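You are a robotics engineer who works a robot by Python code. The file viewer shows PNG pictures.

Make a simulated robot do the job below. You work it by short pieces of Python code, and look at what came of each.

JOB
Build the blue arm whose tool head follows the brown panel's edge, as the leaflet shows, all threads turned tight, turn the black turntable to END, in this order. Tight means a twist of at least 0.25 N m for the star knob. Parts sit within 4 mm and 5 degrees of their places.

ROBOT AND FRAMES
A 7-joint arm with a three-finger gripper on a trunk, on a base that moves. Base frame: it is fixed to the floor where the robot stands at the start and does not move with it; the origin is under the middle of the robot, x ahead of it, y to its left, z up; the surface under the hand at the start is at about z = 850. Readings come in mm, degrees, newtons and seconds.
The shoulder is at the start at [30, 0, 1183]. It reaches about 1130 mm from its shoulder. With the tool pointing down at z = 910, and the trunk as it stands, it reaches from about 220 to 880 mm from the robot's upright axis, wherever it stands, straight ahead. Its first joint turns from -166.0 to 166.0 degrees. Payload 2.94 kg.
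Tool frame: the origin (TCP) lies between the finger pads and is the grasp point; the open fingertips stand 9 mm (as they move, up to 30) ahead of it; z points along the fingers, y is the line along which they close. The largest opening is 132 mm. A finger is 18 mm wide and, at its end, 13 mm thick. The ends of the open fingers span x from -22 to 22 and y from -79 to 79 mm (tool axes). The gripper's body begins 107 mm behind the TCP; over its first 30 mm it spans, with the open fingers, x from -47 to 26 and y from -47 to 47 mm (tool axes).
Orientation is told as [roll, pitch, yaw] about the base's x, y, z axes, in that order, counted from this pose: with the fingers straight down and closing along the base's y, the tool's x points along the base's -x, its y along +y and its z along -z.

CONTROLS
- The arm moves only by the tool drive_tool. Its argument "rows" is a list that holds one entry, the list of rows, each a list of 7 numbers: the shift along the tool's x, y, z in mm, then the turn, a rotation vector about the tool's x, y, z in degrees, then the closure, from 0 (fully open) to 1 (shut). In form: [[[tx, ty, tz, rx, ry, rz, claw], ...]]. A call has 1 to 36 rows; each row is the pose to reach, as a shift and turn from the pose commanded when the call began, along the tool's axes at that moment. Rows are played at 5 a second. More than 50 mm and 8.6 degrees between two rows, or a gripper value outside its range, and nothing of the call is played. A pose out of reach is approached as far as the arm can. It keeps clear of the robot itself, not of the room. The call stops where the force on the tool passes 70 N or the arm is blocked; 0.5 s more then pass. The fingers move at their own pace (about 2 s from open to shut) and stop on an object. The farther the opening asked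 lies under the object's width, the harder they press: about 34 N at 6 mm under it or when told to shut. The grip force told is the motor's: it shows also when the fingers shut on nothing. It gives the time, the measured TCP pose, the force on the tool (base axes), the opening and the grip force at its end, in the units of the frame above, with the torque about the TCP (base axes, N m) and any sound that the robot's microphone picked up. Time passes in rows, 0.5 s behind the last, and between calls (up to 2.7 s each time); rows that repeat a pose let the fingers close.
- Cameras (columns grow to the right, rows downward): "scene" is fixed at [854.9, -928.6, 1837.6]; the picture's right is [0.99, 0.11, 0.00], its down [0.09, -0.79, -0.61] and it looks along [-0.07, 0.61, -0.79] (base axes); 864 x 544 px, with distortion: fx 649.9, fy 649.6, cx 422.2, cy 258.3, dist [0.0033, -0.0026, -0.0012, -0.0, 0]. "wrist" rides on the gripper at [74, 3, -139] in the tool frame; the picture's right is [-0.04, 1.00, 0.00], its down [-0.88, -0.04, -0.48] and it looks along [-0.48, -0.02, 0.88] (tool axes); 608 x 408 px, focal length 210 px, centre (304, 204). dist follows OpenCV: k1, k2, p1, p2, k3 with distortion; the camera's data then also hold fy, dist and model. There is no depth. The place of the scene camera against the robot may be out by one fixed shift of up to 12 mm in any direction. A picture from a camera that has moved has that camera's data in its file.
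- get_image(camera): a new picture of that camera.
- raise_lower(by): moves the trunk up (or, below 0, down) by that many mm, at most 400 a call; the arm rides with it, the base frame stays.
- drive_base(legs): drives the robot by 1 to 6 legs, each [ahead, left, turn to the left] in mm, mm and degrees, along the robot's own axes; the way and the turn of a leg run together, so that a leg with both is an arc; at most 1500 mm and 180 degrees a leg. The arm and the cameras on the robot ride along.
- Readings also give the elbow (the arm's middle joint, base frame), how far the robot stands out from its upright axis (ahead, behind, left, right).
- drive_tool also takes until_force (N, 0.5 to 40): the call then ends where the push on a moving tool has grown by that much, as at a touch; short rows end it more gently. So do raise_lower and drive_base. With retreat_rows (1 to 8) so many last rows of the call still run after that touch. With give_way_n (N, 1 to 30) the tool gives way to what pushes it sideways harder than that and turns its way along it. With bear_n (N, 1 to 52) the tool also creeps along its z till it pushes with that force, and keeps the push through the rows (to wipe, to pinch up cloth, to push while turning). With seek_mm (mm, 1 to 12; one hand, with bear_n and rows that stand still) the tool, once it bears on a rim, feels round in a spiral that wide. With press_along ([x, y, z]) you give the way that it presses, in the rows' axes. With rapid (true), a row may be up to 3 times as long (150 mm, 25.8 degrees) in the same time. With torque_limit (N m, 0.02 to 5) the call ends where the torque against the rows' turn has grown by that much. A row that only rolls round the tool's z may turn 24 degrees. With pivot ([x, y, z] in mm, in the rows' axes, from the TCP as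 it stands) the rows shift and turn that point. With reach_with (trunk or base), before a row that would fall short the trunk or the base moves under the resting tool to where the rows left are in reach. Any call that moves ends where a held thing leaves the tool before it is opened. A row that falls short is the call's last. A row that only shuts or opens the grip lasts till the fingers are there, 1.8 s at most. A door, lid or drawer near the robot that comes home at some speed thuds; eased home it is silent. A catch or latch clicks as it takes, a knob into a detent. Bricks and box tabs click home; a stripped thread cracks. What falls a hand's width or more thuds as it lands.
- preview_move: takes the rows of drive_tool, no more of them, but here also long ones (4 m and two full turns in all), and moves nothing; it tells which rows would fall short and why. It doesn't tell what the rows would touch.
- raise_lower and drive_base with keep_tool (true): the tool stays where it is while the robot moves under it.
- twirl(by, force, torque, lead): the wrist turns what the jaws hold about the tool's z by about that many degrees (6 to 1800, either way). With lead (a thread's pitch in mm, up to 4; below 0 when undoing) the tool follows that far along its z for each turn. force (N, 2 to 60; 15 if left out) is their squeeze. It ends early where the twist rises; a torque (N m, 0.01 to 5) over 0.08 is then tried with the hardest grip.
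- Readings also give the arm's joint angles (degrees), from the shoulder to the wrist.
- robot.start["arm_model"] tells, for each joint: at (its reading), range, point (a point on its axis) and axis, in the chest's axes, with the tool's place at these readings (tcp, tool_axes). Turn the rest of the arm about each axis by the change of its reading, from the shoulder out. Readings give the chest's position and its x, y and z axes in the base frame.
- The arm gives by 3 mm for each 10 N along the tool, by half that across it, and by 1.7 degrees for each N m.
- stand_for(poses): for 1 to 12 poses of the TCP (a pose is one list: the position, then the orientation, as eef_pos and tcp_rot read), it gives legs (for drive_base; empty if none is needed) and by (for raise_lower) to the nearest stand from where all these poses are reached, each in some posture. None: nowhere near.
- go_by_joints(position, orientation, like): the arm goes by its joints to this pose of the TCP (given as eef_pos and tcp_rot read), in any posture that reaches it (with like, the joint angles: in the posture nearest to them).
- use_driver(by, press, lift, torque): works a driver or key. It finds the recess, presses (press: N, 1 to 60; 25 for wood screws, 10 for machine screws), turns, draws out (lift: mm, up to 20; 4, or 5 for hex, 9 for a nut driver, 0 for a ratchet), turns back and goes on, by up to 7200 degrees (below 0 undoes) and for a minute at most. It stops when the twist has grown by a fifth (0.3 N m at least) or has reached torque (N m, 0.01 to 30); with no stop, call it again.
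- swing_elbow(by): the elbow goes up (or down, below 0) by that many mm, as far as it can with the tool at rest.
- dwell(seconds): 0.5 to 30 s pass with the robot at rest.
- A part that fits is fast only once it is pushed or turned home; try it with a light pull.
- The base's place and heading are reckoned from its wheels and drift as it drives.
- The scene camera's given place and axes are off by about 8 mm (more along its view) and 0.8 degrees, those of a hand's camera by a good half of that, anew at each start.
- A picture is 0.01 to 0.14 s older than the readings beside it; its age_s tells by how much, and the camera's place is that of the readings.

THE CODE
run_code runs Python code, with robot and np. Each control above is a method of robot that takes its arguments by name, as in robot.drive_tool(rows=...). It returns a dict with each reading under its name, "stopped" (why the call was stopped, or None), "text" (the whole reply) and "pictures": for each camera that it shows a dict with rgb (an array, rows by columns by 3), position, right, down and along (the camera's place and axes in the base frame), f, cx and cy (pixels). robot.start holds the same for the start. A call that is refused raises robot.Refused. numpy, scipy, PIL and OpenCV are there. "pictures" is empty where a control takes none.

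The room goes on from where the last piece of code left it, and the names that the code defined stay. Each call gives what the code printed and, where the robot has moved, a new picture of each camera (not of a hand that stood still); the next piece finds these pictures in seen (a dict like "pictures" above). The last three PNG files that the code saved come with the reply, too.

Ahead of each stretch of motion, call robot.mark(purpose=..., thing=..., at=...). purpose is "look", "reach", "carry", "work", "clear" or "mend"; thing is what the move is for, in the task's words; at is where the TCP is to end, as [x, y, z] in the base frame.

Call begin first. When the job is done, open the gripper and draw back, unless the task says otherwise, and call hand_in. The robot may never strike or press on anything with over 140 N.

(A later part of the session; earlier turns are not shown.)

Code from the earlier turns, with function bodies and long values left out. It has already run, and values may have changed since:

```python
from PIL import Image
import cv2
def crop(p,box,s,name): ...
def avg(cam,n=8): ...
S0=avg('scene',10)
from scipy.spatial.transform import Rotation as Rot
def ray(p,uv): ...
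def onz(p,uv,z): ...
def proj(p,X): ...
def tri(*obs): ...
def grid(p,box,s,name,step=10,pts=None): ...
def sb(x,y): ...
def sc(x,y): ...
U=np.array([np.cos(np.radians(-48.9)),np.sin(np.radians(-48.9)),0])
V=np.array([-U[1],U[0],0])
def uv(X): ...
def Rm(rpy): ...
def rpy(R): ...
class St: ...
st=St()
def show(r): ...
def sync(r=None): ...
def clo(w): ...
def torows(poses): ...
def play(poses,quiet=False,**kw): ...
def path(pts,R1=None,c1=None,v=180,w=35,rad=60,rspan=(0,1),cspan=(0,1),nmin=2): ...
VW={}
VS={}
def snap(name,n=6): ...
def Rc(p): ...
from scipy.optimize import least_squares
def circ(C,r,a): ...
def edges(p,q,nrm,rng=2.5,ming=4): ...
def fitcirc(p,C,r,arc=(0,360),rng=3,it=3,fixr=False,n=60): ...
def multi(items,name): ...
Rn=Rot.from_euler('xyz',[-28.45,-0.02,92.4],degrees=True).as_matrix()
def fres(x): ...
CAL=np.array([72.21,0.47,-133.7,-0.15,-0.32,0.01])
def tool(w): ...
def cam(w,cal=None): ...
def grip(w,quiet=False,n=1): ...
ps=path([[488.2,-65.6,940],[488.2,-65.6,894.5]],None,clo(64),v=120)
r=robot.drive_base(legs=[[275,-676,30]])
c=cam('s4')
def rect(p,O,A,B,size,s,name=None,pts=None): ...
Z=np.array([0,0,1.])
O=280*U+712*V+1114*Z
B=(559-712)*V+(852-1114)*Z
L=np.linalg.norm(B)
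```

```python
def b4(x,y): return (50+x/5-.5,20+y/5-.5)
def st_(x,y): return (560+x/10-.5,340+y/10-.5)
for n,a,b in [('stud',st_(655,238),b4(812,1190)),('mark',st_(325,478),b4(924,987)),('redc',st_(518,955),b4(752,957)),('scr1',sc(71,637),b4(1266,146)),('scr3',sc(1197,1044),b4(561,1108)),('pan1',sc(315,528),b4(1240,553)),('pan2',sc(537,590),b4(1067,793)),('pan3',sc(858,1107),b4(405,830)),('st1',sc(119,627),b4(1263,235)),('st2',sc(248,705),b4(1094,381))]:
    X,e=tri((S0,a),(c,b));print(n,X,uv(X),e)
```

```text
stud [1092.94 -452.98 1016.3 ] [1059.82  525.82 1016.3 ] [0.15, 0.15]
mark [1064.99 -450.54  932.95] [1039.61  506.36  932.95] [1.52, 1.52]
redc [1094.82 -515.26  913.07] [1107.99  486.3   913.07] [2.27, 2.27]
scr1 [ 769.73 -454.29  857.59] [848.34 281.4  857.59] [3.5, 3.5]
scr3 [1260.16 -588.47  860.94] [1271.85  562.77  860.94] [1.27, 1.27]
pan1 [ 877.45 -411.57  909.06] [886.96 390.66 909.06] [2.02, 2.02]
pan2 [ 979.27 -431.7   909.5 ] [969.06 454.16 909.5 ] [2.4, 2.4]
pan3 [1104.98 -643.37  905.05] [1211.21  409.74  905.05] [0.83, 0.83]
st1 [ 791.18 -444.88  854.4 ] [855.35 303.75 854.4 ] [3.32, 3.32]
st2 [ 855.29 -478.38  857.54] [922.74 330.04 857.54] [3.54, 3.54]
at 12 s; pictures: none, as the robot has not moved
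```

```python
robot.mark(purpose='carry',thing='grey spacer',at=[1093,-453,980])
play(path([[1093+16,-453+9,1135]],Rm([0,0,30]),v=200))
snap('s5'); print(tool(VW['s5'])[0],rpy(tool(VW['s5'])[1]))
grid(VW['s5'],(240,80,380,230),8,'a.png',10)
```

```text
{'stopped': None, 'time': 14.2, 'eef_pos': [1108.6, -443.9, 1135.0], 'tcp_rot': [0.0, -0.1, 30.4], 'ft_force': [1.4, -0.2, -0.3], 'wrist_torque': [0.0, 0.03, 0.01], 'grip_width': 43.2, 'gripper_force': 33.5, 'joint angles': [19.0, 23.2, 15.7, 74.8, 0.1, 65.9, -19.9]}
  > joints allow a turn about the tool's z of: [190.0, -150.0]
s5 [1108.6 -443.9 1135. ] [ 0.  -0.1 30.4] 43.2 [1043.6 -477.7 1274.6]
[1109.09 -442.66 1135.72] [ 0.11 -0.09 30.26]
at 14 s; pictures: scene, wrist, a.png
```

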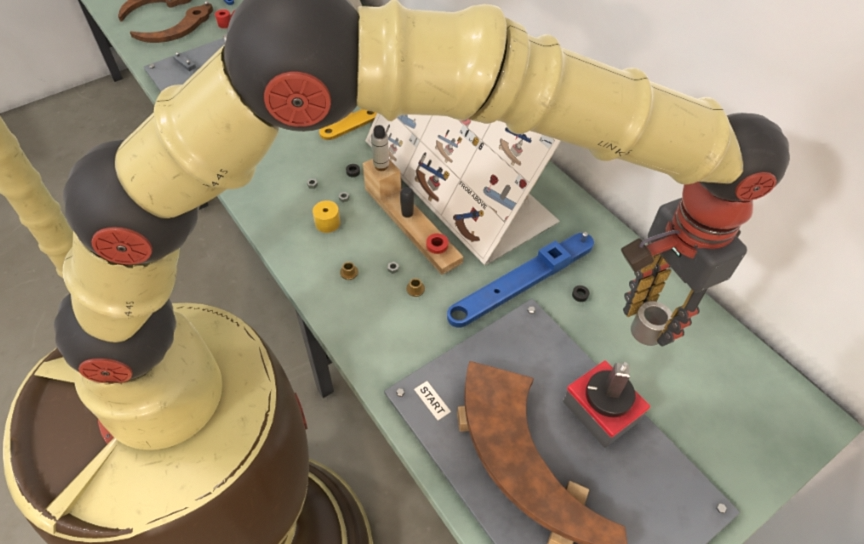

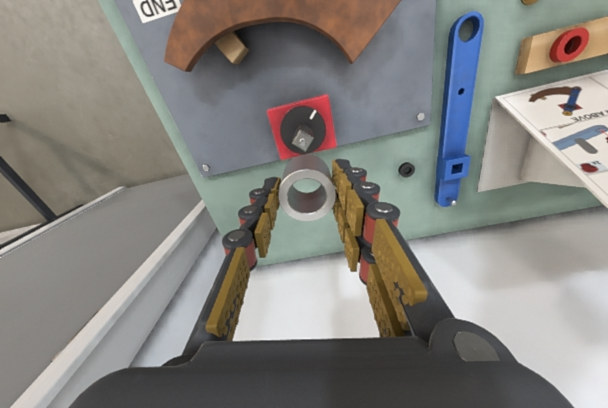

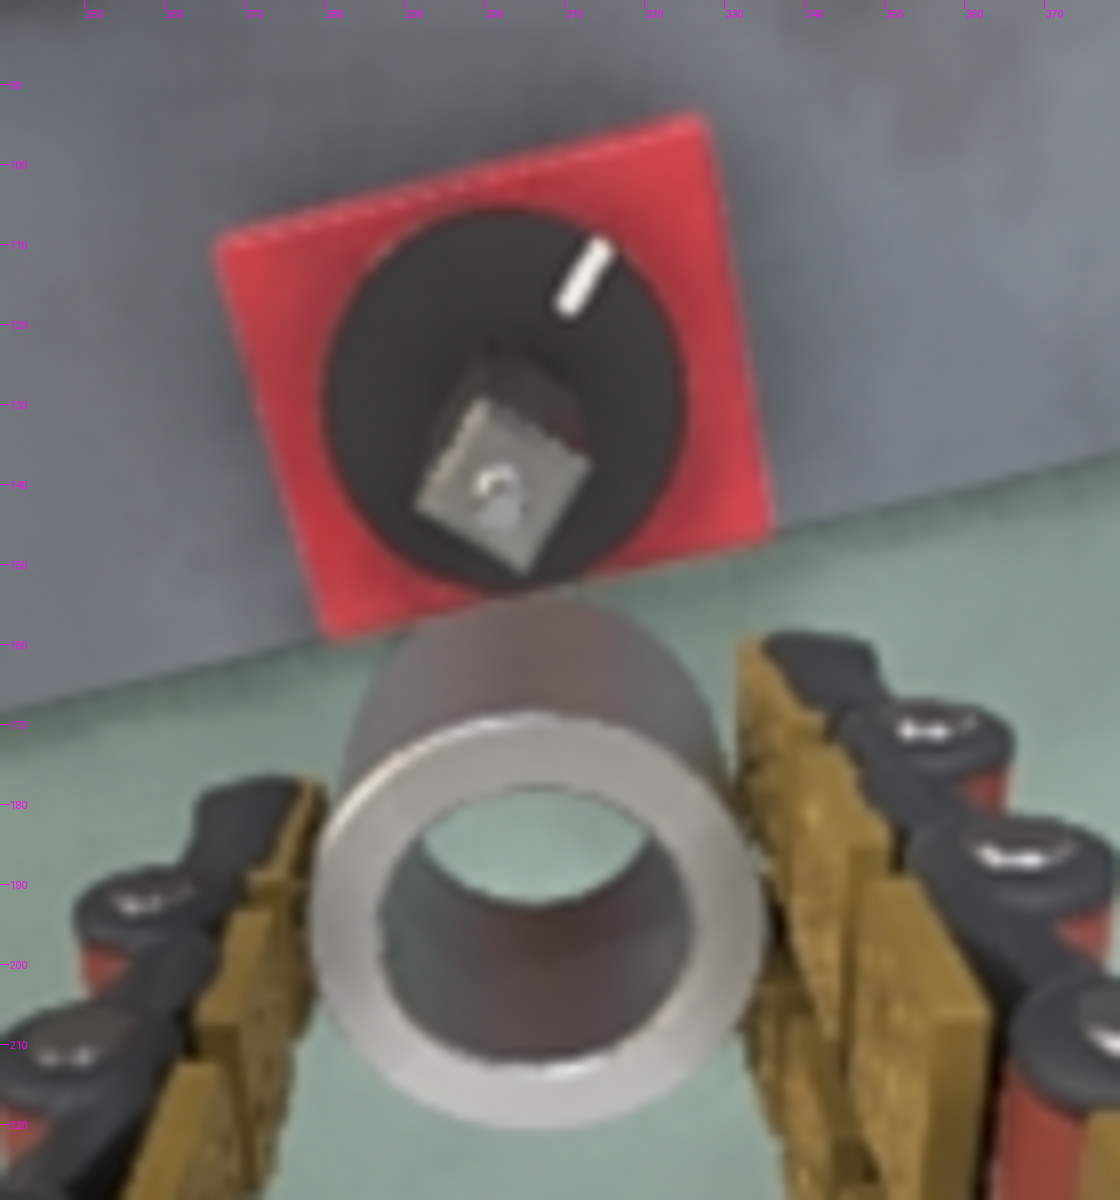

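```python
def scam(p=None,x=None):
    p=S0 if p is None else (VS[p] if isinstance(p,str) else p)
    x=SCAL if x is None else x
    M=Rot.from_rotvec(x[3:6],degrees=True).as_matrix()@Rc(p); q=dict(p); q.update(position=p['position']+x[:3],right=M[:,0],down=M[:,1],along=M[:,2]); return q
SCAL=np.zeros(6)
def findcirc(p,C,r,sign,R=9):
    # sign +1: brighter outside, -1: brighter inside, 0: colour step
    im=p['rgb'].astype(np.float32); a=np.linspace(0,2*np.pi,24,endpoint=False)
    g=np.arange(-R,R+.1,.5); dx,dy=[x.ravel() for x in np.meshgrid(g,g)]
    px=np.linalg.norm(C-p['position'])/p['f']
    def samp(rr):
        X=circ(C,rr,a)[None]+np.c_[dx,dy,0*dx][:,None]; q=proj(p,X.reshape(-1,3)).astype(np.float32)
        return cv2.remap(im,q[:,0].reshape(len(dx),-1),q[:,1].reshape(len(dx),-1),cv2.INTER_LINEAR)
    d=samp(r+px)-samp(max(r-px,.1))
    s=np.sqrt(np.linalg.norm(d,axis=2)).mean(1) if sign==0 else (lambda e:(np.sign(e)*np.sqrt(abs(e))).mean(1))(sign*d.mean(2))
    j=np.argmax(s); return C+np.array([dx[j],dy[j],0])
off=np.array([6,2,0.])
LM={'weight':(np.array([583,-101,889.]),25,0),'nut1':(onz(S0,sb(560,410),862)+off-4*Z,5,1),'nut2':(onz(S0,sb(718,478),862)+off-4*Z,5,1),'nut3':(onz(S0,sb(965,830),862)+off-4*Z,5,1),
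'bush1':(onz(S0,sb(741,830),874)+off-4*Z,8.5,1),'bush2':(onz(S0,sb(1077,913),874)+off-4*Z,8.5,1),'sleeve':(np.array([803,-147,880.]),10.5,1),
'T1':(onz(S0,sb(643,154),860)+off-4*Z,7.5,0),'scr1':(np.array([772,-454,858.]),6,-1),'scr2':(onz(S0,sc(530,348),860),6,-1),'scr3':(np.array([1260,-588,860.]),6,-1),
'abig':(onz(S0,sc(275,361),862),15,0),'asmall':(onz(S0,sc(409,284),862),4.5,1),'tt':(np.array([1093,-453,931.]),38,0)}
def sheet(views,names,fn,R=9):
    rows=[];out={}
    for k in views:
        p=scam() if k=='S' else cam(k); row=[]
        for n in names:
            C,r,sg=LM[n]; q=proj(p,C); t=np.zeros((100,100,3),np.uint8)
            if (C-p['position'])@p['along']>0 and 6<q[0]<p['rgb'].shape[1]-6 and 6<q[1]<p['rgb'].shape[0]-6:
                try:
                    C2,r2,res,e=fitcirc(p,findcirc(p,C,r,sg,R),r,rng=1.5,n=36)
                    h=r*1.3+6; t=rect(p,C2+[-h,h,0],np.array([1,0,0]),np.array([0,-1,0]),(2*h+1e-3,2*h+1e-3),50/h,pts=circ(C2,r2,np.linspace(0,6.28,13)))
                    out[(k,n)]=proj(p,C2); cv2.putText(t,'%s %s'%(k,n),(1,10),0,.35,(255,0,255)); cv2.putText(t,'%.1f %.2f'%(r2,res),(1,97),0,.35,(255,0,255))
                except Exception as ex: pass
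            row.append(t)
        rows.append(np.hstack(row))
    Image.fromarray(np.vstack(rows)).save(fn); return out
cand=sheet(['S','s0','s1','s2','s3','s4','s5'],list(LM),'a.png')
multi([(VW['s5'],(130,0,390,190),3),(VW['s5'],(410,0,510,220),6)],'b.png')
```

```text
at 14 s; pictures: a.png, b.png
```

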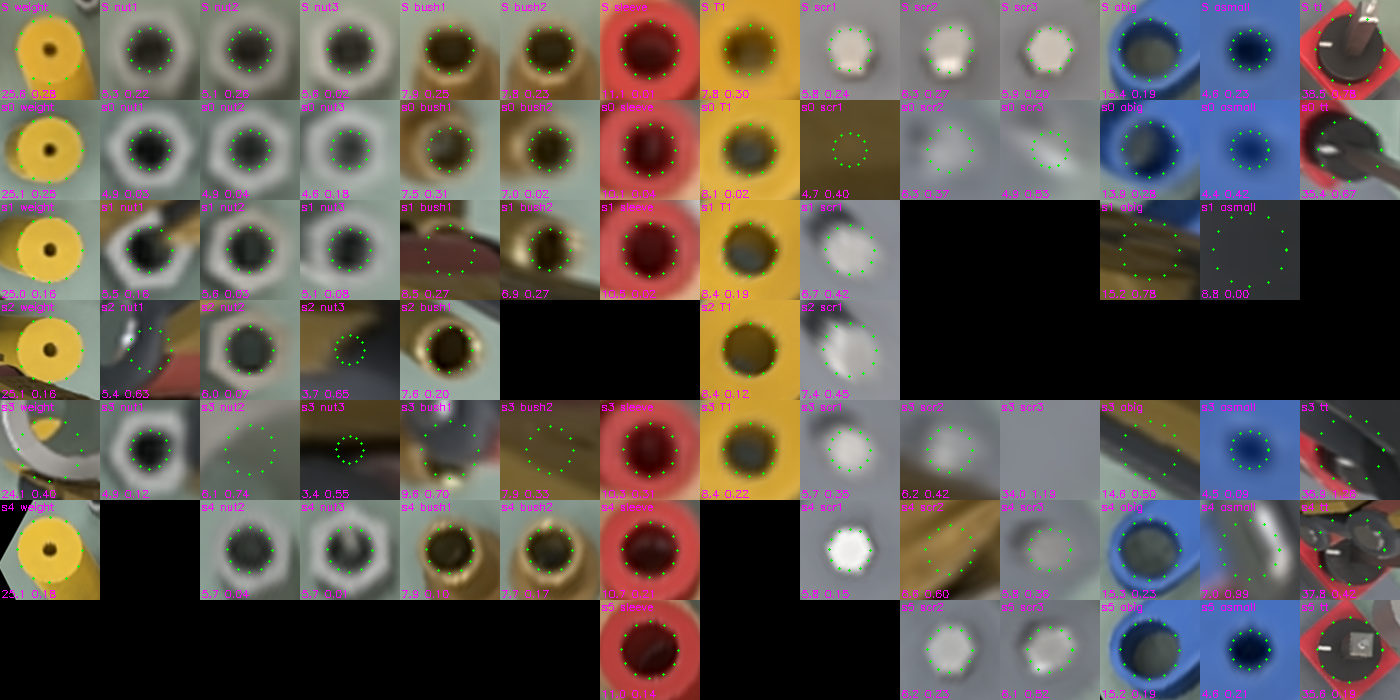

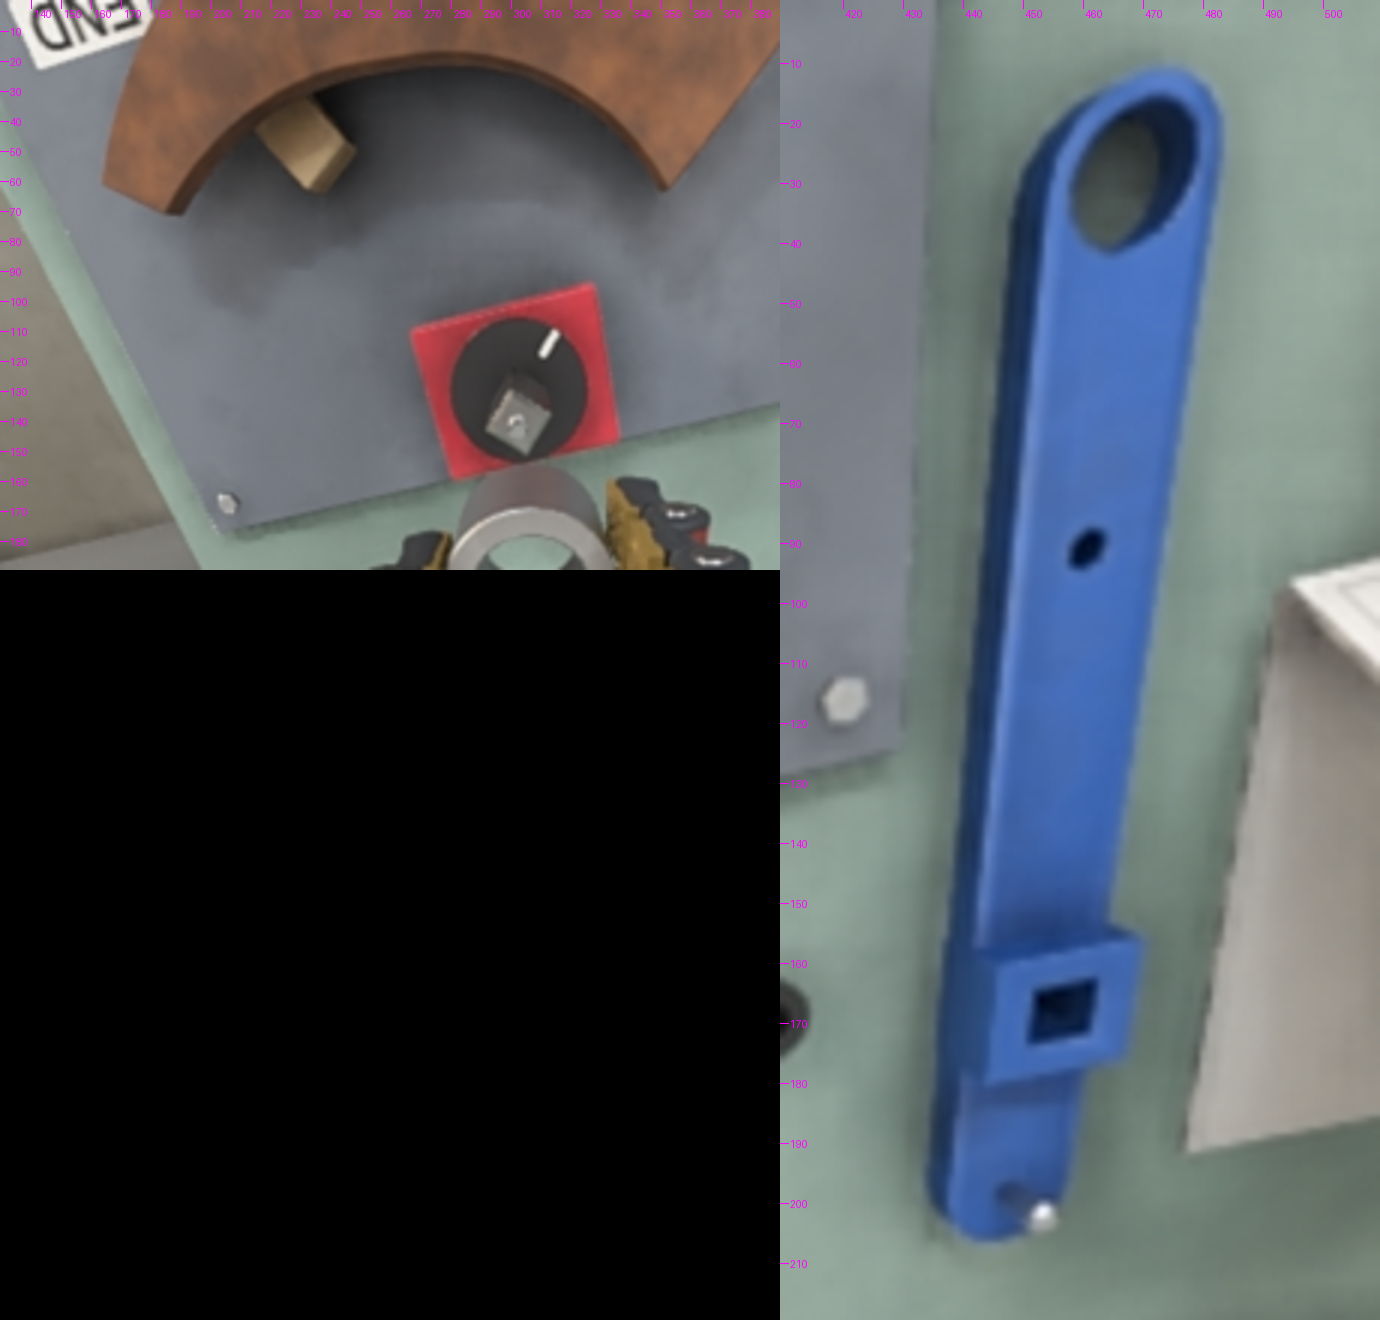

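```python
OBS={}
def acc(cand,k,names,s=.25):
    for n in names.split(): OBS[(k,n)]=(np.array(cand[(k,n)]),s)
acc(cand,'S','weight nut1 nut2 nut3 bush1 bush2 sleeve T1 scr1 scr2 scr3 abig asmall')
acc(cand,'s0','weight nut1 nut2 nut3 bush1 bush2 sleeve T1 asmall')
acc(cand,'s1','weight nut2 nut3 sleeve T1');acc(cand,'s2','weight nut2 bush1 T1');acc(cand,'s3','nut1 sleeve T1 scr1 asmall')
acc(cand,'s4','weight nut2 nut3 bush1 bush2 sleeve scr1 scr3 abig');acc(cand,'s5','sleeve scr2 scr3 abig asmall tt');acc(cand,'S','tt',.5)
def a5(x,y): return (240+x/8-.5,80+y/8-.5)
def b5(x,y): return (130+x/3-.5,y/3-.5)
def c5(x,y): return (410+(x-780)/6-.5,y/6-.5)
def man(k,n,q,s=.4): OBS[(k,n)]=(np.array(q,float),s)
for n,a,b,d in [('stud',st_(655,238),b4(812,1188),a5(502,512)),('mark',st_(325,478),b4(924,987),a5(585,276)),('pan1',sc(315,528),b4(1240,553),None),('pan2',sc(537,590),b4(1067,793),b5(667,192)),('pan3',sc(858,1107),b4(405,830),b5(167,214)),('pan4',None,b4(319,802),b5(102,183)),('st1',sc(119,627),b4(1263,235),None),('st2',sc(248,705),b4(1094,381),None),('post',st_(629,287),b4(829,1158),a5(503,486)),('asq',sc(612,150),None,c5(1063,1012)),('apin',sc(718,85),None,c5(1043,1217))]:
    for k,q in (('S',a),('s4',b),('s5',d)):
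        if q is not None: man(k,n,q,.3 if n=='mark' else .5)
PRE=['s0','s1','s2','s3']; XL={}; DV={}; ODO=np.zeros(3); FX=np.array([-15.86,-22.38,-41.71,-48.19,-67.54,17.84,8.68,8.63,8.66,12.96,0.0325,0.62])
AXIS=['tt','post','stud']; SAMEZ=[['nut1','nut2','nut3'],['bush1','bush2'],['scr1','scr2','scr3'],['abig','asmall']]
def tool2(k,dv=None,odo=None):
    dv=DV.get(k,np.zeros(6)) if dv is None else dv; odo=ODO if odo is None else odo
    w=VW[k]
    if 'T' not in w: w['T']=tool(w)
    p,R=w['T']; p=p+dv[:3]; R=Rot.from_rotvec(dv[3:],degrees=True).as_matrix()@R
    if k in PRE:
        Q=Rot.from_euler('z',odo[2],degrees=True).as_matrix(); p=Q@p+[odo[0],odo[1],0];R=Q@R
    return p,R
def mkcam(p,R,cal=None,rgb=None):
    cal=CAL if cal is None else cal
    M=R@Rot.from_rotvec(cal[3:6],degrees=True).as_matrix()@Rn
    return dict(rgb=rgb,position=p+R@cal[:3],right=M[:,0],down=M[:,1],along=M[:,2],f=209.7,cx=303.5,cy=203.5)
def cam(k): return mkcam(*tool2(k),None,VW[k]['rgb'])
def hcam(k): return mkcam(np.zeros(3),np.eye(3),None,VW[k]['rgb'])
def BA(sp=.8,sr=.15,verbose=True):
    global CAL,SCAL,ODO,FX
    vs=[k for k in VW if any(o[0]==k for o in OBS)]; ns=sorted({n for k,n in OBS if sum(o[1]==n for o in OBS)>1})
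    for n in ns:
        if n not in XL: XL[n]=tri(*[(scam() if k=='S' else cam(k),OBS[(k,m)][0]) for k,m in OBS if m==n])[0]
    G={k:[(ns.index(n),*OBS[(kk,n)][0],OBS[(kk,n)][1]) for kk,n in OBS if kk==k and n in ns] for k in vs+['S']}; G={k:np.array(v) for k,v in G.items()}
    x0=np.r_[CAL,FX,SCAL,ODO,np.ravel([DV.get(k,np.zeros(6)) for k in vs]),np.ravel([XL[n] for n in ns])]
    def f(x):
        dv=x[27:27+6*len(vs)].reshape(-1,6);X=x[27+6*len(vs):].reshape(-1,3);r=[]
        for i,k in enumerate(vs+['S']):
            p=scam(None,x[18:24]) if k=='S' else mkcam(*tool2(k,dv[i],x[24:27]),x[:6]); g=G[k]
            r.append(((proj(p,X[g[:,0].astype(int)])-g[:,1:3])/g[:,3:4]).ravel())
        r+= [fres(x[:18])/.8,(dv/[sp,sp,sp,sr,sr,sr]).ravel(),x[18:24]/[12,12,12,.8,.8,.8],x[24:27]/[10,10,1]]
        A=X[[ns.index(n) for n in AXIS if n in ns]]; r.append((A[:,:2]-A[:,:2].mean(0)).ravel()/.15)
        for g in SAMEZ: A=X[[ns.index(n) for n in g if n in ns],2]; r.append((A-A.mean())/.2)
        return np.concatenate(r)
    s=least_squares(f,x0,loss='soft_l1',f_scale=2); x=s.x; sd=np.sqrt(np.diag(np.linalg.pinv(s.jac.T@s.jac)))
    CAL,FX,SCAL,ODO=x[:6],x[6:18],x[18:24],x[24:27]
    for i,k in enumerate(vs): DV[k]=x[27+6*i:33+6*i]
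    o=27+6*len(vs)
    for i,n in enumerate(ns): XL[n]=x[o+3*i:o+3*i+3]
    for n in LM:
        if n in XL: LM[n]=(XL[n].copy(),)+LM[n][1:]
    print('CAL',CAL,sd[:6]);print('SCAL',SCAL,'ODO',ODO); j=0
    for k in vs+['S']:
        g=G[k]; e=s.fun[j:j+2*len(g)].reshape(-1,2);j+=2*len(g)
        if verbose or k in vs[-4:]: print(k,DV.get(k),'rms %.2f'%np.sqrt((e**2).mean()),[(ns[int(a)],b.round(1)) for a,b in zip(g[:,0],e) if abs(b).max()>2.5])
    if verbose:
        for i,n in enumerate(ns): print(n,XL[n],sd[o+3*i:o+3*i+3])
BA()
h=hcam('s5')
for z in (7,9,11): print(fitcirc(h,[0,0,z],22,rng=2)[:3],fitcirc(h,[0,0,z],14.5,rng=2)[:3])
for z in (47,49,51): print(fitcirc(h,[0,0,z],22,arc=(-70,70),rng=2,fixr=True)[:3],fitcirc(h,[0,0,z],14.5,arc=(120,240),rng=2,fixr=True)[:3])
c=cam('s5');Q=np.array([onz(c,a5(*q),XL['post'][2]) for q in [(482,394),(594,463),(525,579),(412,508)]]);print(Q,np.linalg.norm(Q-np.roll(Q,1,0),axis=1),np.degrees(np.arctan2(*(Q-np.roll(Q,1,0))[:,1::-1].T)))
```

```text
CAL [  71.93    0.69 -134.76   -0.08   -0.07    0.05] [0.43 0.33 0.96 0.1  0.12 0.09]
SCAL [  1.03   1.02 -10.16   0.21  -0.19  -0.21] ODO [-0.25  2.62 -0.12]
s0 [-0.42 -0.23  0.76 -0.02 -0.04 -0.06] rms 0.29 []
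s1 [ 0.24  0.14  0.33  0.02 -0.03 -0.04] rms 0.15 []
s2 [-0.17 -0.19 -0.37 -0.04  0.01  0.04] rms 0.19 []
s3 [ 0.34  0.29 -0.42  0.06  0.01  0.06] rms 0.33 []
s4 [ 0.37  0.36  0.2  -0.14 -0.03  0.07] rms 0.51 []
s5 [-0.38 -0.38 -0.42 -0.09  0.04  0.01] rms 0.47 []
S None rms 0.44 []
T1 [534.43 160.93 858.9 ] [2.2  2.46 1.72]
abig [ 857.37 -294.52  863.91] [1.03 1.1  1.59]
apin [1083.2  -102.95  882.94] [1.88 7.77 8.3 ]
asmall [ 922.4  -239.53  863.89] [1.01 1.24 1.58]
asq [1025.76 -151.56  879.19] [1.25 4.96 5.8 ]
bush1 [ 646.05 -215.97  868.9 ] [1.48 1.39 1.49]
bush2 [ 774.24 -240.38  868.91] [1.17 1.27 1.51]
mark [1068.14 -451.04  930.7 ] [0.98 0.92 1.72]
nut1 [530.7    0.3  858.74] [1.97 2.05 1.51]
nut2 [603.15 -30.04 858.76] [1.73 1.89 1.49]
nut3 [ 727.38 -198.95  858.67] [1.3  1.36 1.5 ]
pan1 [ 880.27 -411.76  907.26] [1.15 1.26 2.83]
pan2 [ 983.33 -431.38  904.87] [0.97 1.03 2.09]
pan3 [1106.07 -643.49  906.71] [1.26 1.26 1.94]
pan4 [1107.37 -672.93  907.23] [1.55 1.91 2.85]
post [1097.09 -452.99  998.45] [1.   0.86 1.71]
scr1 [ 773.34 -455.55  862.73] [1.15 1.01 1.73]
scr2 [ 984.95 -272.03  862.76] [0.98 1.37 1.75]
scr3 [1260.85 -589.11  862.76] [1.56 1.31 1.75]
sleeve [ 805.31 -148.89  880.29] [1.19 1.43 1.49]
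st1 [ 794.36 -446.29  858.86] [1.2  1.22 2.79]
st2 [ 857.9 -479.2  859.6] [1.13 1.17 2.64]
stud [1097.12 -452.98 1013.13] [1.   0.86 1.69]
tt [1097.18 -452.94  922.72] [1.   0.86 2.38]
weight [582.59 -99.68 888.71] [1.7  1.73 1.41]
(array([1.05, 0.05, 7.  ]), 21.72, 0.21) (array([ 1.39, -0.05,  7.  ]), 14.92, 0.2)
(array([0.05, 0.04, 9.  ]), 22.03, 0.2) (array([ 0.4 , -0.07,  9.  ]), 15.13, 0.19)
(array([-0.93,  0.03, 11.  ]), 22.34, 0.22) (array([-0.6 , -0.07, 11.  ]), 15.34, 0.2)
(array([ 0.48,  0.27, 47.  ]), 22.0, 0.12) (array([-0.21,  0.36, 47.  ]), 14.5, 0.13)
(array([ 0.01,  0.26, 49.  ]), 22.0, 0.11) (array([-1.19,  0.36, 49.  ]), 14.5, 0.13)
(array([-0.47,  0.26, 51.  ]), 22.0, 0.1) (array([-2.15,  0.39, 51.  ]), 14.5, 0.13)
[[1085.83 -462.6   998.45]
 [1086.81 -442.27  998.45]
 [1108.04 -443.26  998.45]
 [1106.41 -464.52  998.45]] [20.67 20.36 21.25 21.32] [174.69  87.26  -2.67 -94.37]
at 14 s; pictures: none, as the robot has not moved
```

```python
def now():
    w=robot.get_image(camera='wrist')['pictures']['wrist']; p,R=tool(w); print('tool',p,rpy(R),'cmd',st.p,rpy(st.R)); return p,R
POST=np.array([1097.1,-453.0,0])
play(path([POST+[0,-.3,1095],POST+[0,-.3,1053]],v=110))
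snap('s6');now()
c=cam('s6')
grid(c,(240,110,380,240),8,'a.png',10,pts=proj(c,circ(XL['stud'],4,np.linspace(0,6.28,13))))
cand=sheet(['s6'],list(LM),'b.png',4)
```

```text
{'stopped': None, 'time': 15.7, 'eef_pos': [1096.5, -453.3, 1054.9], 'tcp_rot': [0.0, -0.2, 30.4], 'ft_force': [-0.3, 0.7, -1.6], 'wrist_torque': [-0.02, 0.0, 0.0], 'grip_width': 43.2, 'gripper_force': 32.9, 'joint angles': [19.6, 23.5, 20.6, 79.4, 0.2, 56.0, -20.6]}
  > joints allow a turn about the tool's z of: [190.0, -150.0]
s6 [1096.5 -453.3 1054.9] [ 0.  -0.2 30.4] 43.2 [1030.4 -486.5 1191.2]
tool [1096.17 -451.81 1052.36] [ 0.02 -0.12 30.09] cmd [1097.1 -453.3 1053. ] [ 0.  0. 30.]
at 16 s; pictures: scene, wrist, a.png, b.png
```

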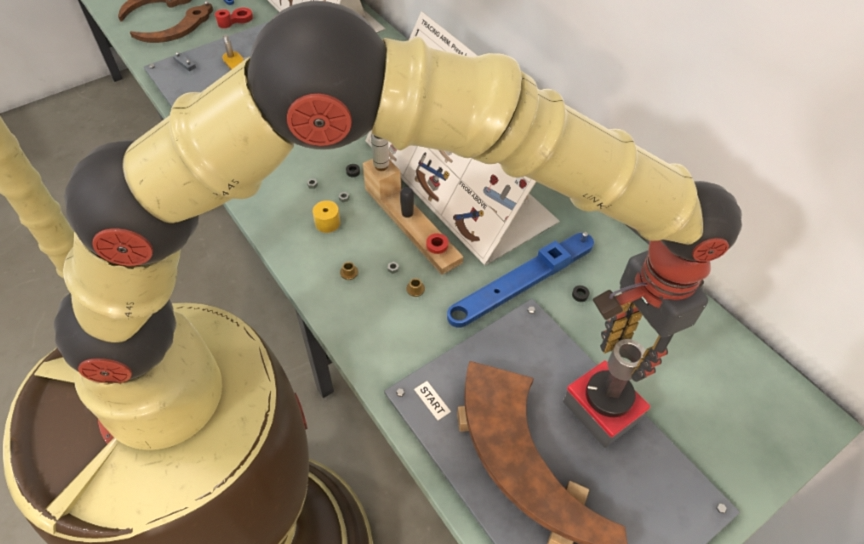

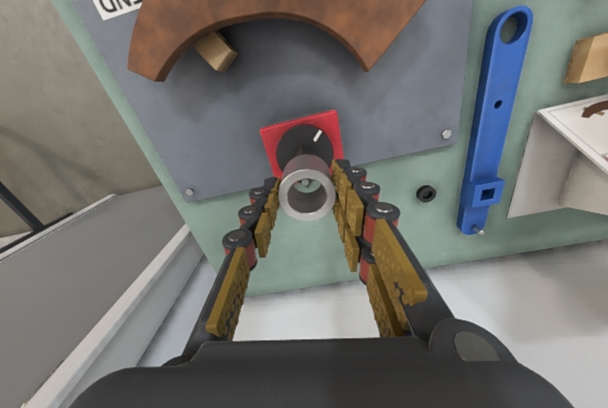

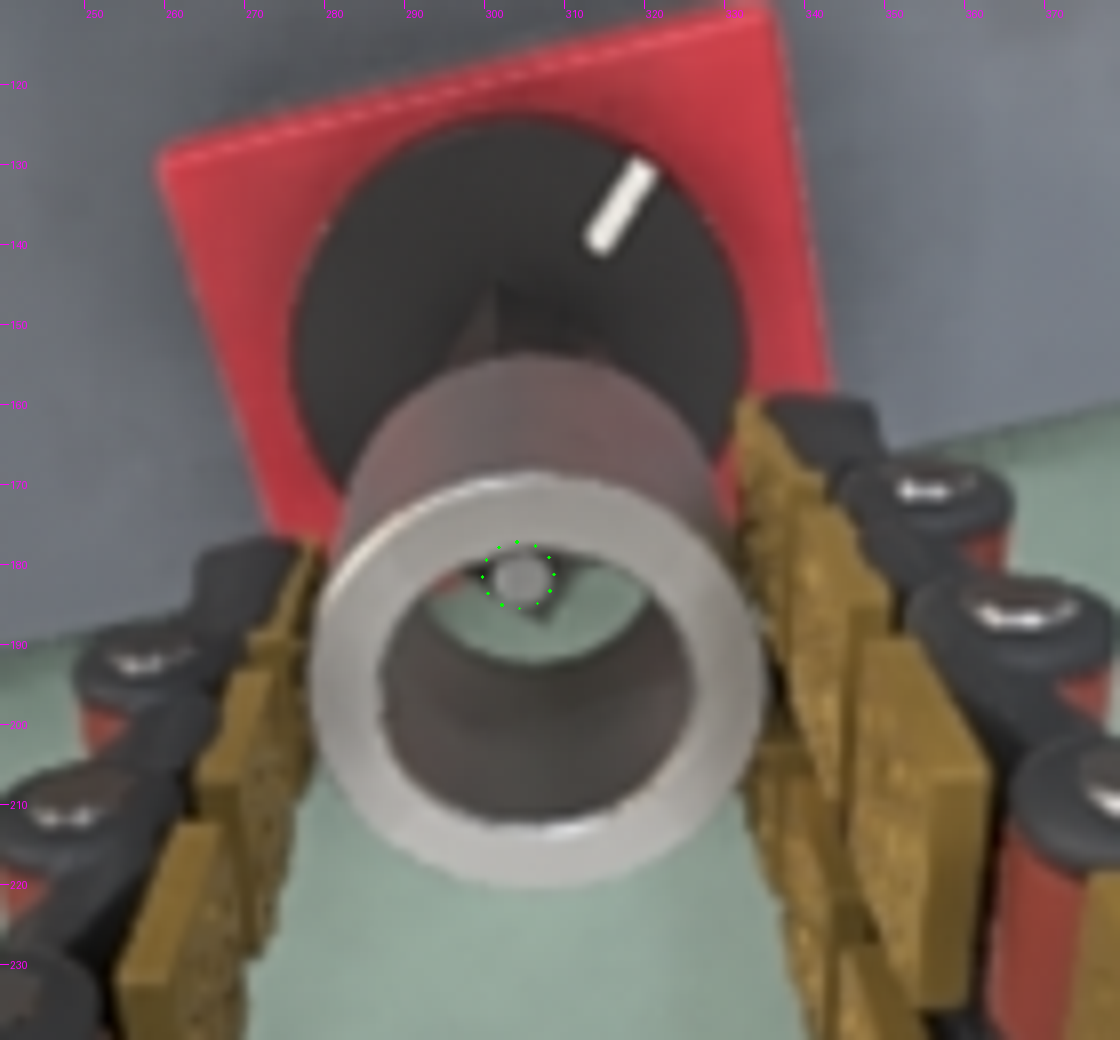

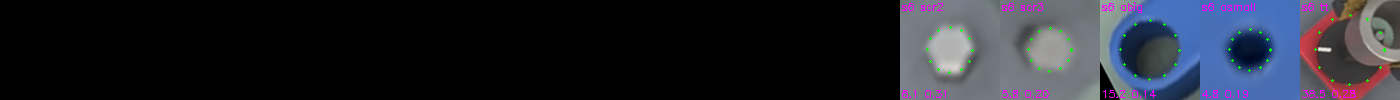

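```python
def pk(box,s,x0=0): return lambda x,y:(box[0]+(x-x0)/s-.5,box[1]+y/s-.5)
a6=pk((240,110),8)
acc(cand,'s6','scr2 scr3 abig asmall'); man('s6','stud',a6(521,578),.25); man('s6','mark',a6(621,206),.3)
BA(verbose=False)
p,R=tool2('s6');print(p,rpy(R),XL['stud'],XL['post'],XL['mark'],R.T@(XL['stud']-p))
```

```text
CAL [  71.92    0.64 -134.79   -0.09   -0.06    0.03] [0.42 0.31 0.95 0.09 0.12 0.09]
SCAL [  0.88   0.88 -10.45   0.24  -0.18  -0.24] ODO [-0.09  3.63 -0.16]
s3 [ 0.35  0.3  -0.38  0.05  0.01  0.05] rms 0.34 []
s4 [ 0.44  0.55  0.11 -0.12 -0.05  0.02] rms 0.52 []
s5 [-0.33 -0.3  -0.53 -0.08  0.02 -0.04] rms 0.46 []
s6 [-0.1  -0.26  0.18 -0.03  0.04  0.14] rms 0.13 []
[1096.07 -452.07 1052.54] [ 0.01 -0.08 30.23] [1097.19 -452.82 1013.06] [1097.16 -452.83  998.32] [1068.14 -450.89  930.63] [-0.54 -1.22 39.48]
at 16 s; pictures: none, as the robot has not moved
```

```python
def down(dxy,dz,step=5,first=2.5,R=None):
    R=st.R if R is None else R
    p0=st.p+[dxy[0],dxy[1],0]; ds=np.r_[first/2,first,np.linspace(first,dz,int(np.ceil((dz-first)/step))+1)[1:]]
    return [(p0-d*Z,R,st.c) for d in ds]
play(down((1.1,-.75),77),until_force=6)
now();snap('s7',3)
```

```text
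{'stopped': "stopped in row 17: the force on the tool changed by as much as was asked; the commanded pose now lies on the row's line, as far along as the tool got", 'time': 19.9, 'eef_pos': [1098.7, -454.0, 977.7], 'tcp_rot': [0.0, -0.1, 30.4], 'ft_force': [-1.3, 0.3, -0.7], 'wrist_torque': [0.01, 0.02, -0.02], 'grip_width': 43.2, 'gripper_force': 33.5, 'joint angles': [19.7, 27.6, 23.7, 79.3, 0.2, 49.0, -20.6]}
  > joints allow a turn about the tool's z of: [190.0, -150.0]
  > stopped in row 17: the force on the tool changed by as much as was asked; the commanded pose now lies on the row's line, as far along as the tool got
tool [1098.27 -451.74  979.16] [ 0.04 -0.05 30.28] cmd [1098.7 -454.   977.7] [ 0.  -0.1 30.4]
s7 [1098.7 -454.   977.7] [ 0.  -0.1 30.4] 43.2 [1032.8 -486.6 1118.1]
at 20 s; pictures: scene, wrist
```

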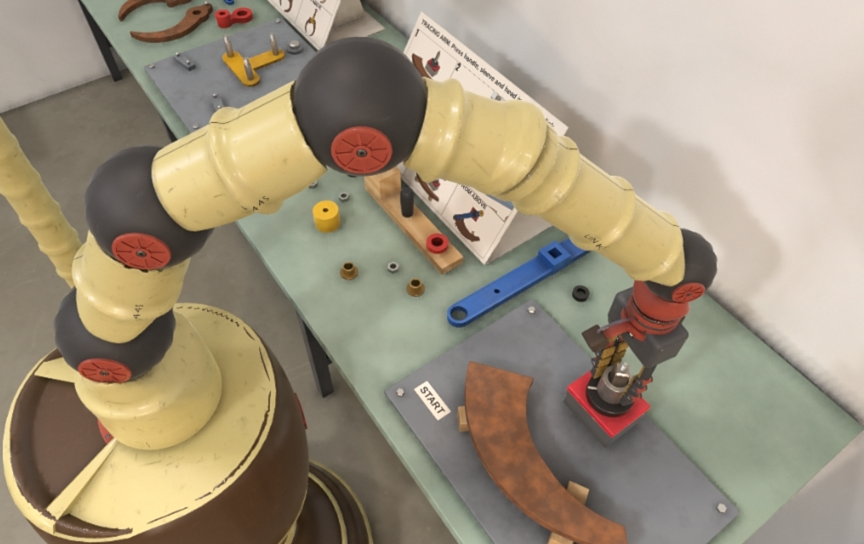

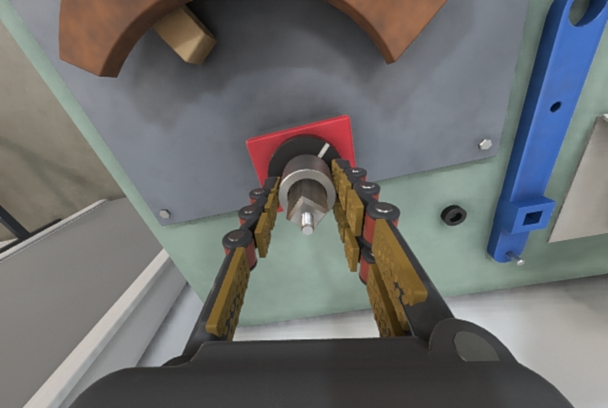

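```python
multi([(VW['s7'],(260,125,350,245),9),(VW['s7'],(475,160,565,280),9)],'a.png')
multi([(VW['s6'],(445,160,520,245),10),(S0,(525,220,605,285),10)],'c.png')
cand=sheet(['s7'],list(LM),'b.png',4)
```

```text
at 20 s; pictures: a.png, c.png, b.png
```

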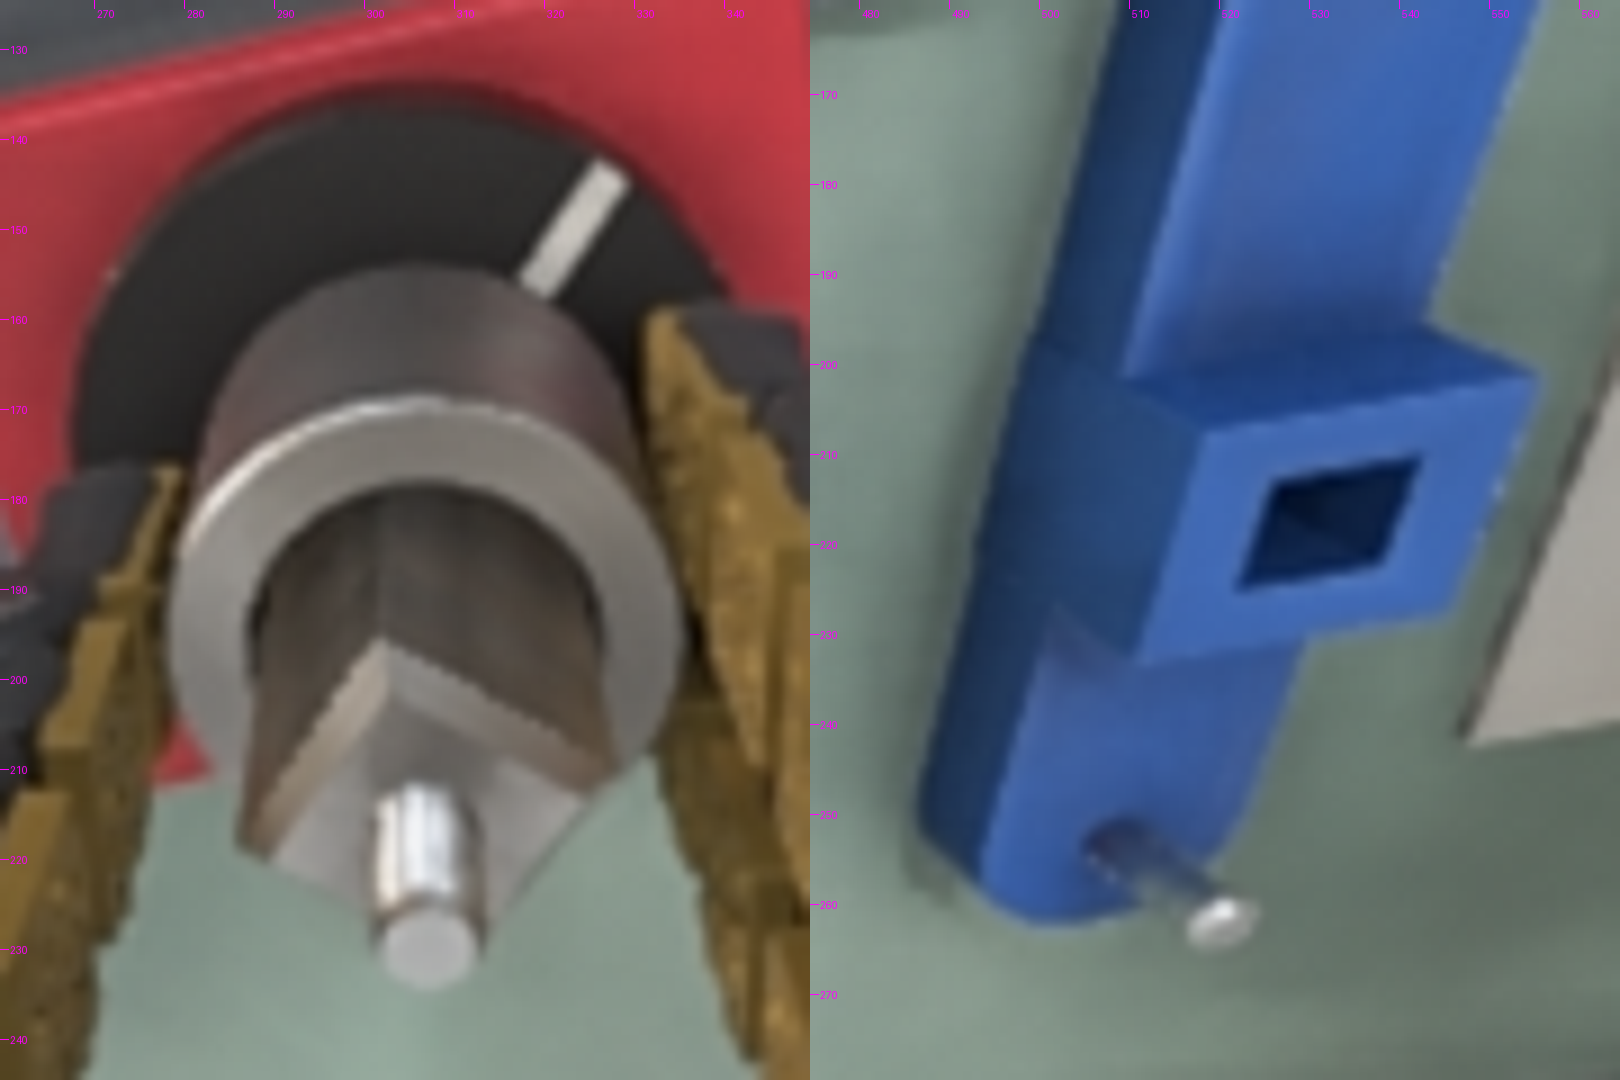

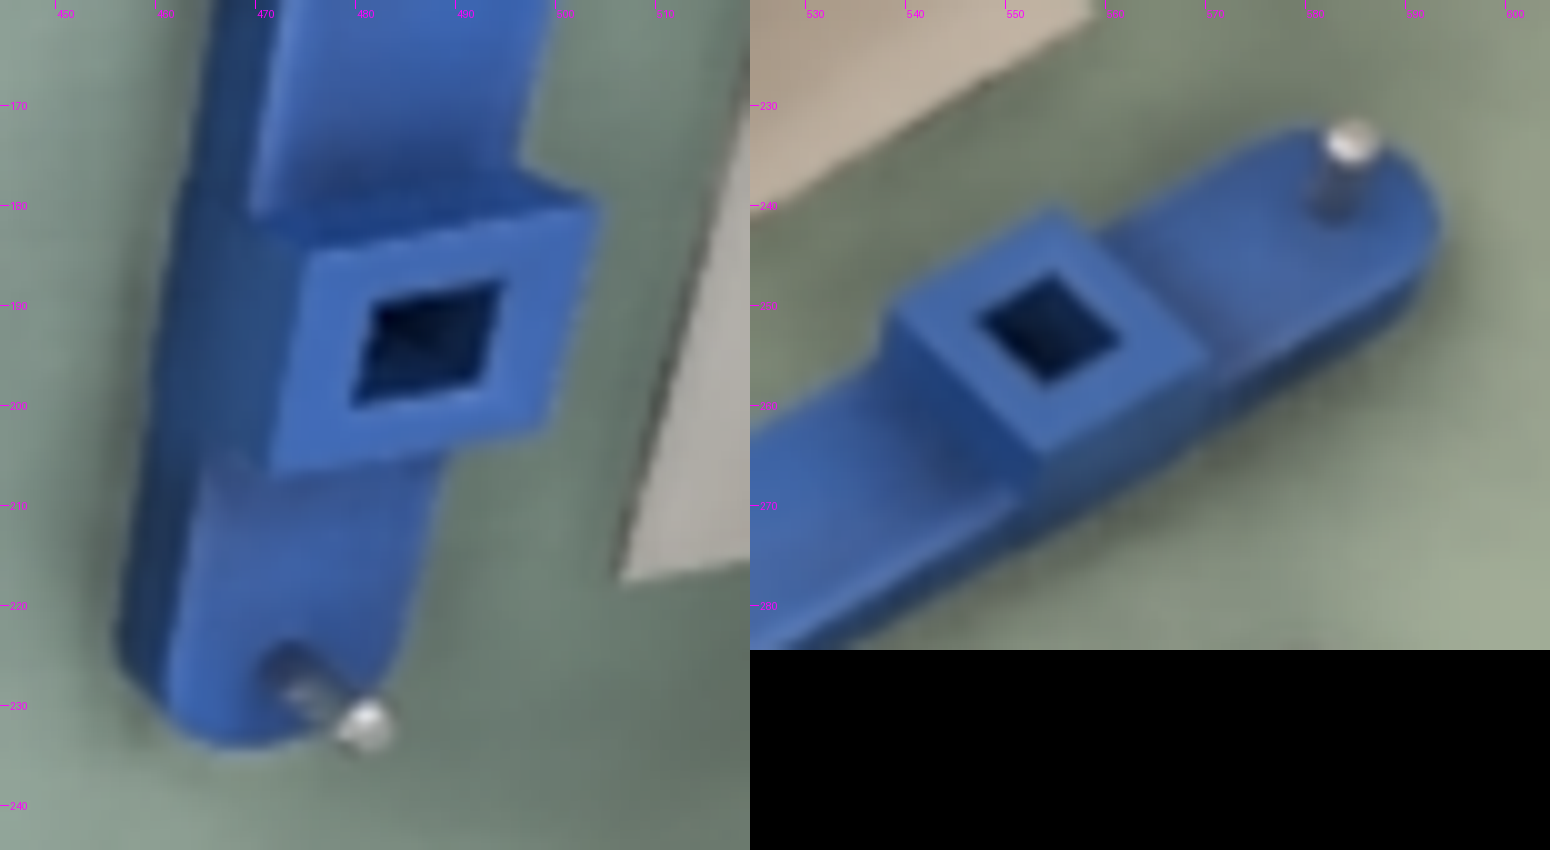

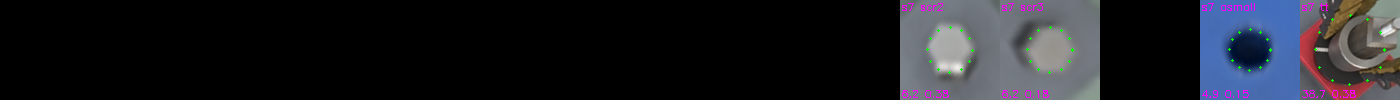

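```python
a7=pk((260,125),9);b7=pk((475,160),9,810);b6=pk((445,160),10);bS=pk((525,220),10,750)
acc(cand,'s7','scr3 asmall'); acc(cand,'s7','scr2',.6); man('s7','stud',a7(430,950),.25)
for k,f,qs,pin in [('s7',b7,[(1272,481),(1423,454),(1386,566),(1234,593)],(1222,923)),('s6',b6,[(372,304),(506,278),(481,384),(349,410)],(367,726)),('S',bS,[(1045,391),(974,319),(1052,268),(1125,340)],(1352,141))]:
    for i,q in enumerate(qs): man(k,'aq%d'%i,f(*q),.35)
    man(k,'apin',f(*pin),.4)
BA(verbose=False)
p,R=tool2('s7');print(p,rpy(R),XL['stud'],XL['post'],XL['mark'],R.T@(XL['stud']-p))
def sq(Q):
    Q=np.array(Q);d=Q-np.roll(Q,1,0);print(Q.mean(0),np.linalg.norm(d,axis=1),np.degrees(np.arctan2(d[:,1],d[:,0])))
Q=[XL['aq%d'%i] for i in range(4)];sq(Q);HUB=np.mean(Q,0)
for n in('abig','asmall','apin'): d=XL[n]-HUB;print(n,XL[n],np.hypot(*d[:2]),np.degrees(np.arctan2(d[1],d[0])))
c=cam('s7');sq([onz(c,b7(*q),HUB[2]) for q in [(1201,430),(1542,372),(1455,612),(1135,668)]])
sq([onz(c,a7(*q),997) for q in [(234,845),(381,636),(622,778)]])
print(uv(HUB), uv(onz(c,b7(1463,745),850)),uv(onz(cam('s6'),(538,110),850)))
print(tri((scam(),(568,127)),(cam('s4'),(474,358))))
```

```text
CAL [  71.99    0.62 -134.59   -0.09   -0.11    0.03] [0.42 0.29 0.94 0.08 0.11 0.09]
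SCAL [  1.16   2.03 -10.52   0.21  -0.2   -0.22] ODO [ 0.55  3.18 -0.14]
s4 [ 0.63  0.57  0.24 -0.11 -0.06  0.04] rms 0.55 []
s5 [-0.3  -0.17 -0.31 -0.06  0.01 -0.02] rms 0.49 []
s6 [ 0.11 -0.01  0.54 -0.02  0.05  0.18] rms 0.26 []
s7 [-0.42 -0.4  -0.74 -0.   -0.03 -0.06] rms 0.19 []
[1097.85 -452.14  978.42] [ 0.02 -0.07 30.22] [1097.26 -452.61 1014.07] [1097.24 -452.61  998.89] [1068.4  -450.61  931.1 ] [  0.71  -0.1  -35.64]
[1026.32 -151.36  879.66] [20.93 20.66 20.08 20.45] [-136.95  129.23   42.58  -48.49]
abig [ 857.95 -294.05  864.16] 220.7008252700788 -139.71840394822945
asmall [ 922.93 -239.09  864.15] 135.59480817927886 -139.68060202933057
apin [1083.36 -104.45  885.76] 73.85541648515523 39.43128481564575
[1026.2  -150.93  879.66] [43.24 44.3  42.22 44.57] [-138.21  129.92   42.19  -48.76]
[1093.74 -455.63  997.  ] [28.49 20.08 20.55] [-50.8  175.38  84.38]
[788.73 673.9  879.66] [719.54 757.25 850.  ] [715.55 564.36 850.  ]
(array([1012.31,  -69.26, 1110.61]), [0.48, 0.48])
at 20 s; pictures: none, as the robot has not moved
```

```python
def setpose(k): st.p,st.R=tool2(k)
def dirv(a): return np.array([np.cos(np.radians(a)),np.sin(np.radians(a)),0])
setpose('s7')
robot.mark(purpose='clear',thing='grey spacer',at=[1097,-452,1060])
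grip(64,True)
G=HUB-8*dirv(40.3); G[2]=0
robot.mark(purpose='reach',thing='blue arm',at=list(G+885*Z))
play(path([[st.p[0],st.p[1],1095],G+25*U+1040*Z,G+925*Z],Rm([0,0,40.3]),v=200,rad=50,rspan=(.2,.8)))
snap('a1');now()
c=cam('a1')
grid(c,(240,110,380,260),7,'a.png',10,pts=proj(c,np.array(Q+[XL['apin']])))
cand=sheet(['a1'],list(LM),'b.png',4)
```

```text
{'stopped': None, 'time': 25.9, 'eef_pos': [1019.8, -158.6, 924.4], 'tcp_rot': [0.0, -0.1, 40.2], 'ft_force': [0.3, -1.0, -0.2], 'wrist_torque': [0.01, 0.02, 0.02], 'grip_width': 64.0, 'gripper_force': 0.1, 'joint angles': [-6.3, 37.0, 23.1, 70.7, 0.2, 48.8, -4.7]}
  > joints allow a turn about the tool's z of: [170.0, -160.0]
a1 [1019.8 -158.6  924.4] [ 0.  -0.1 40.2] 64.0 [ 963.9 -202.5 1064. ]
tool [1022.28 -156.88  925.02] [ 0.08 -0.02 40.18] cmd [1020.22 -156.53  925.  ] [ 0.   0.  40.3]
at 26 s; pictures: scene, wrist, a.png, b.png
```

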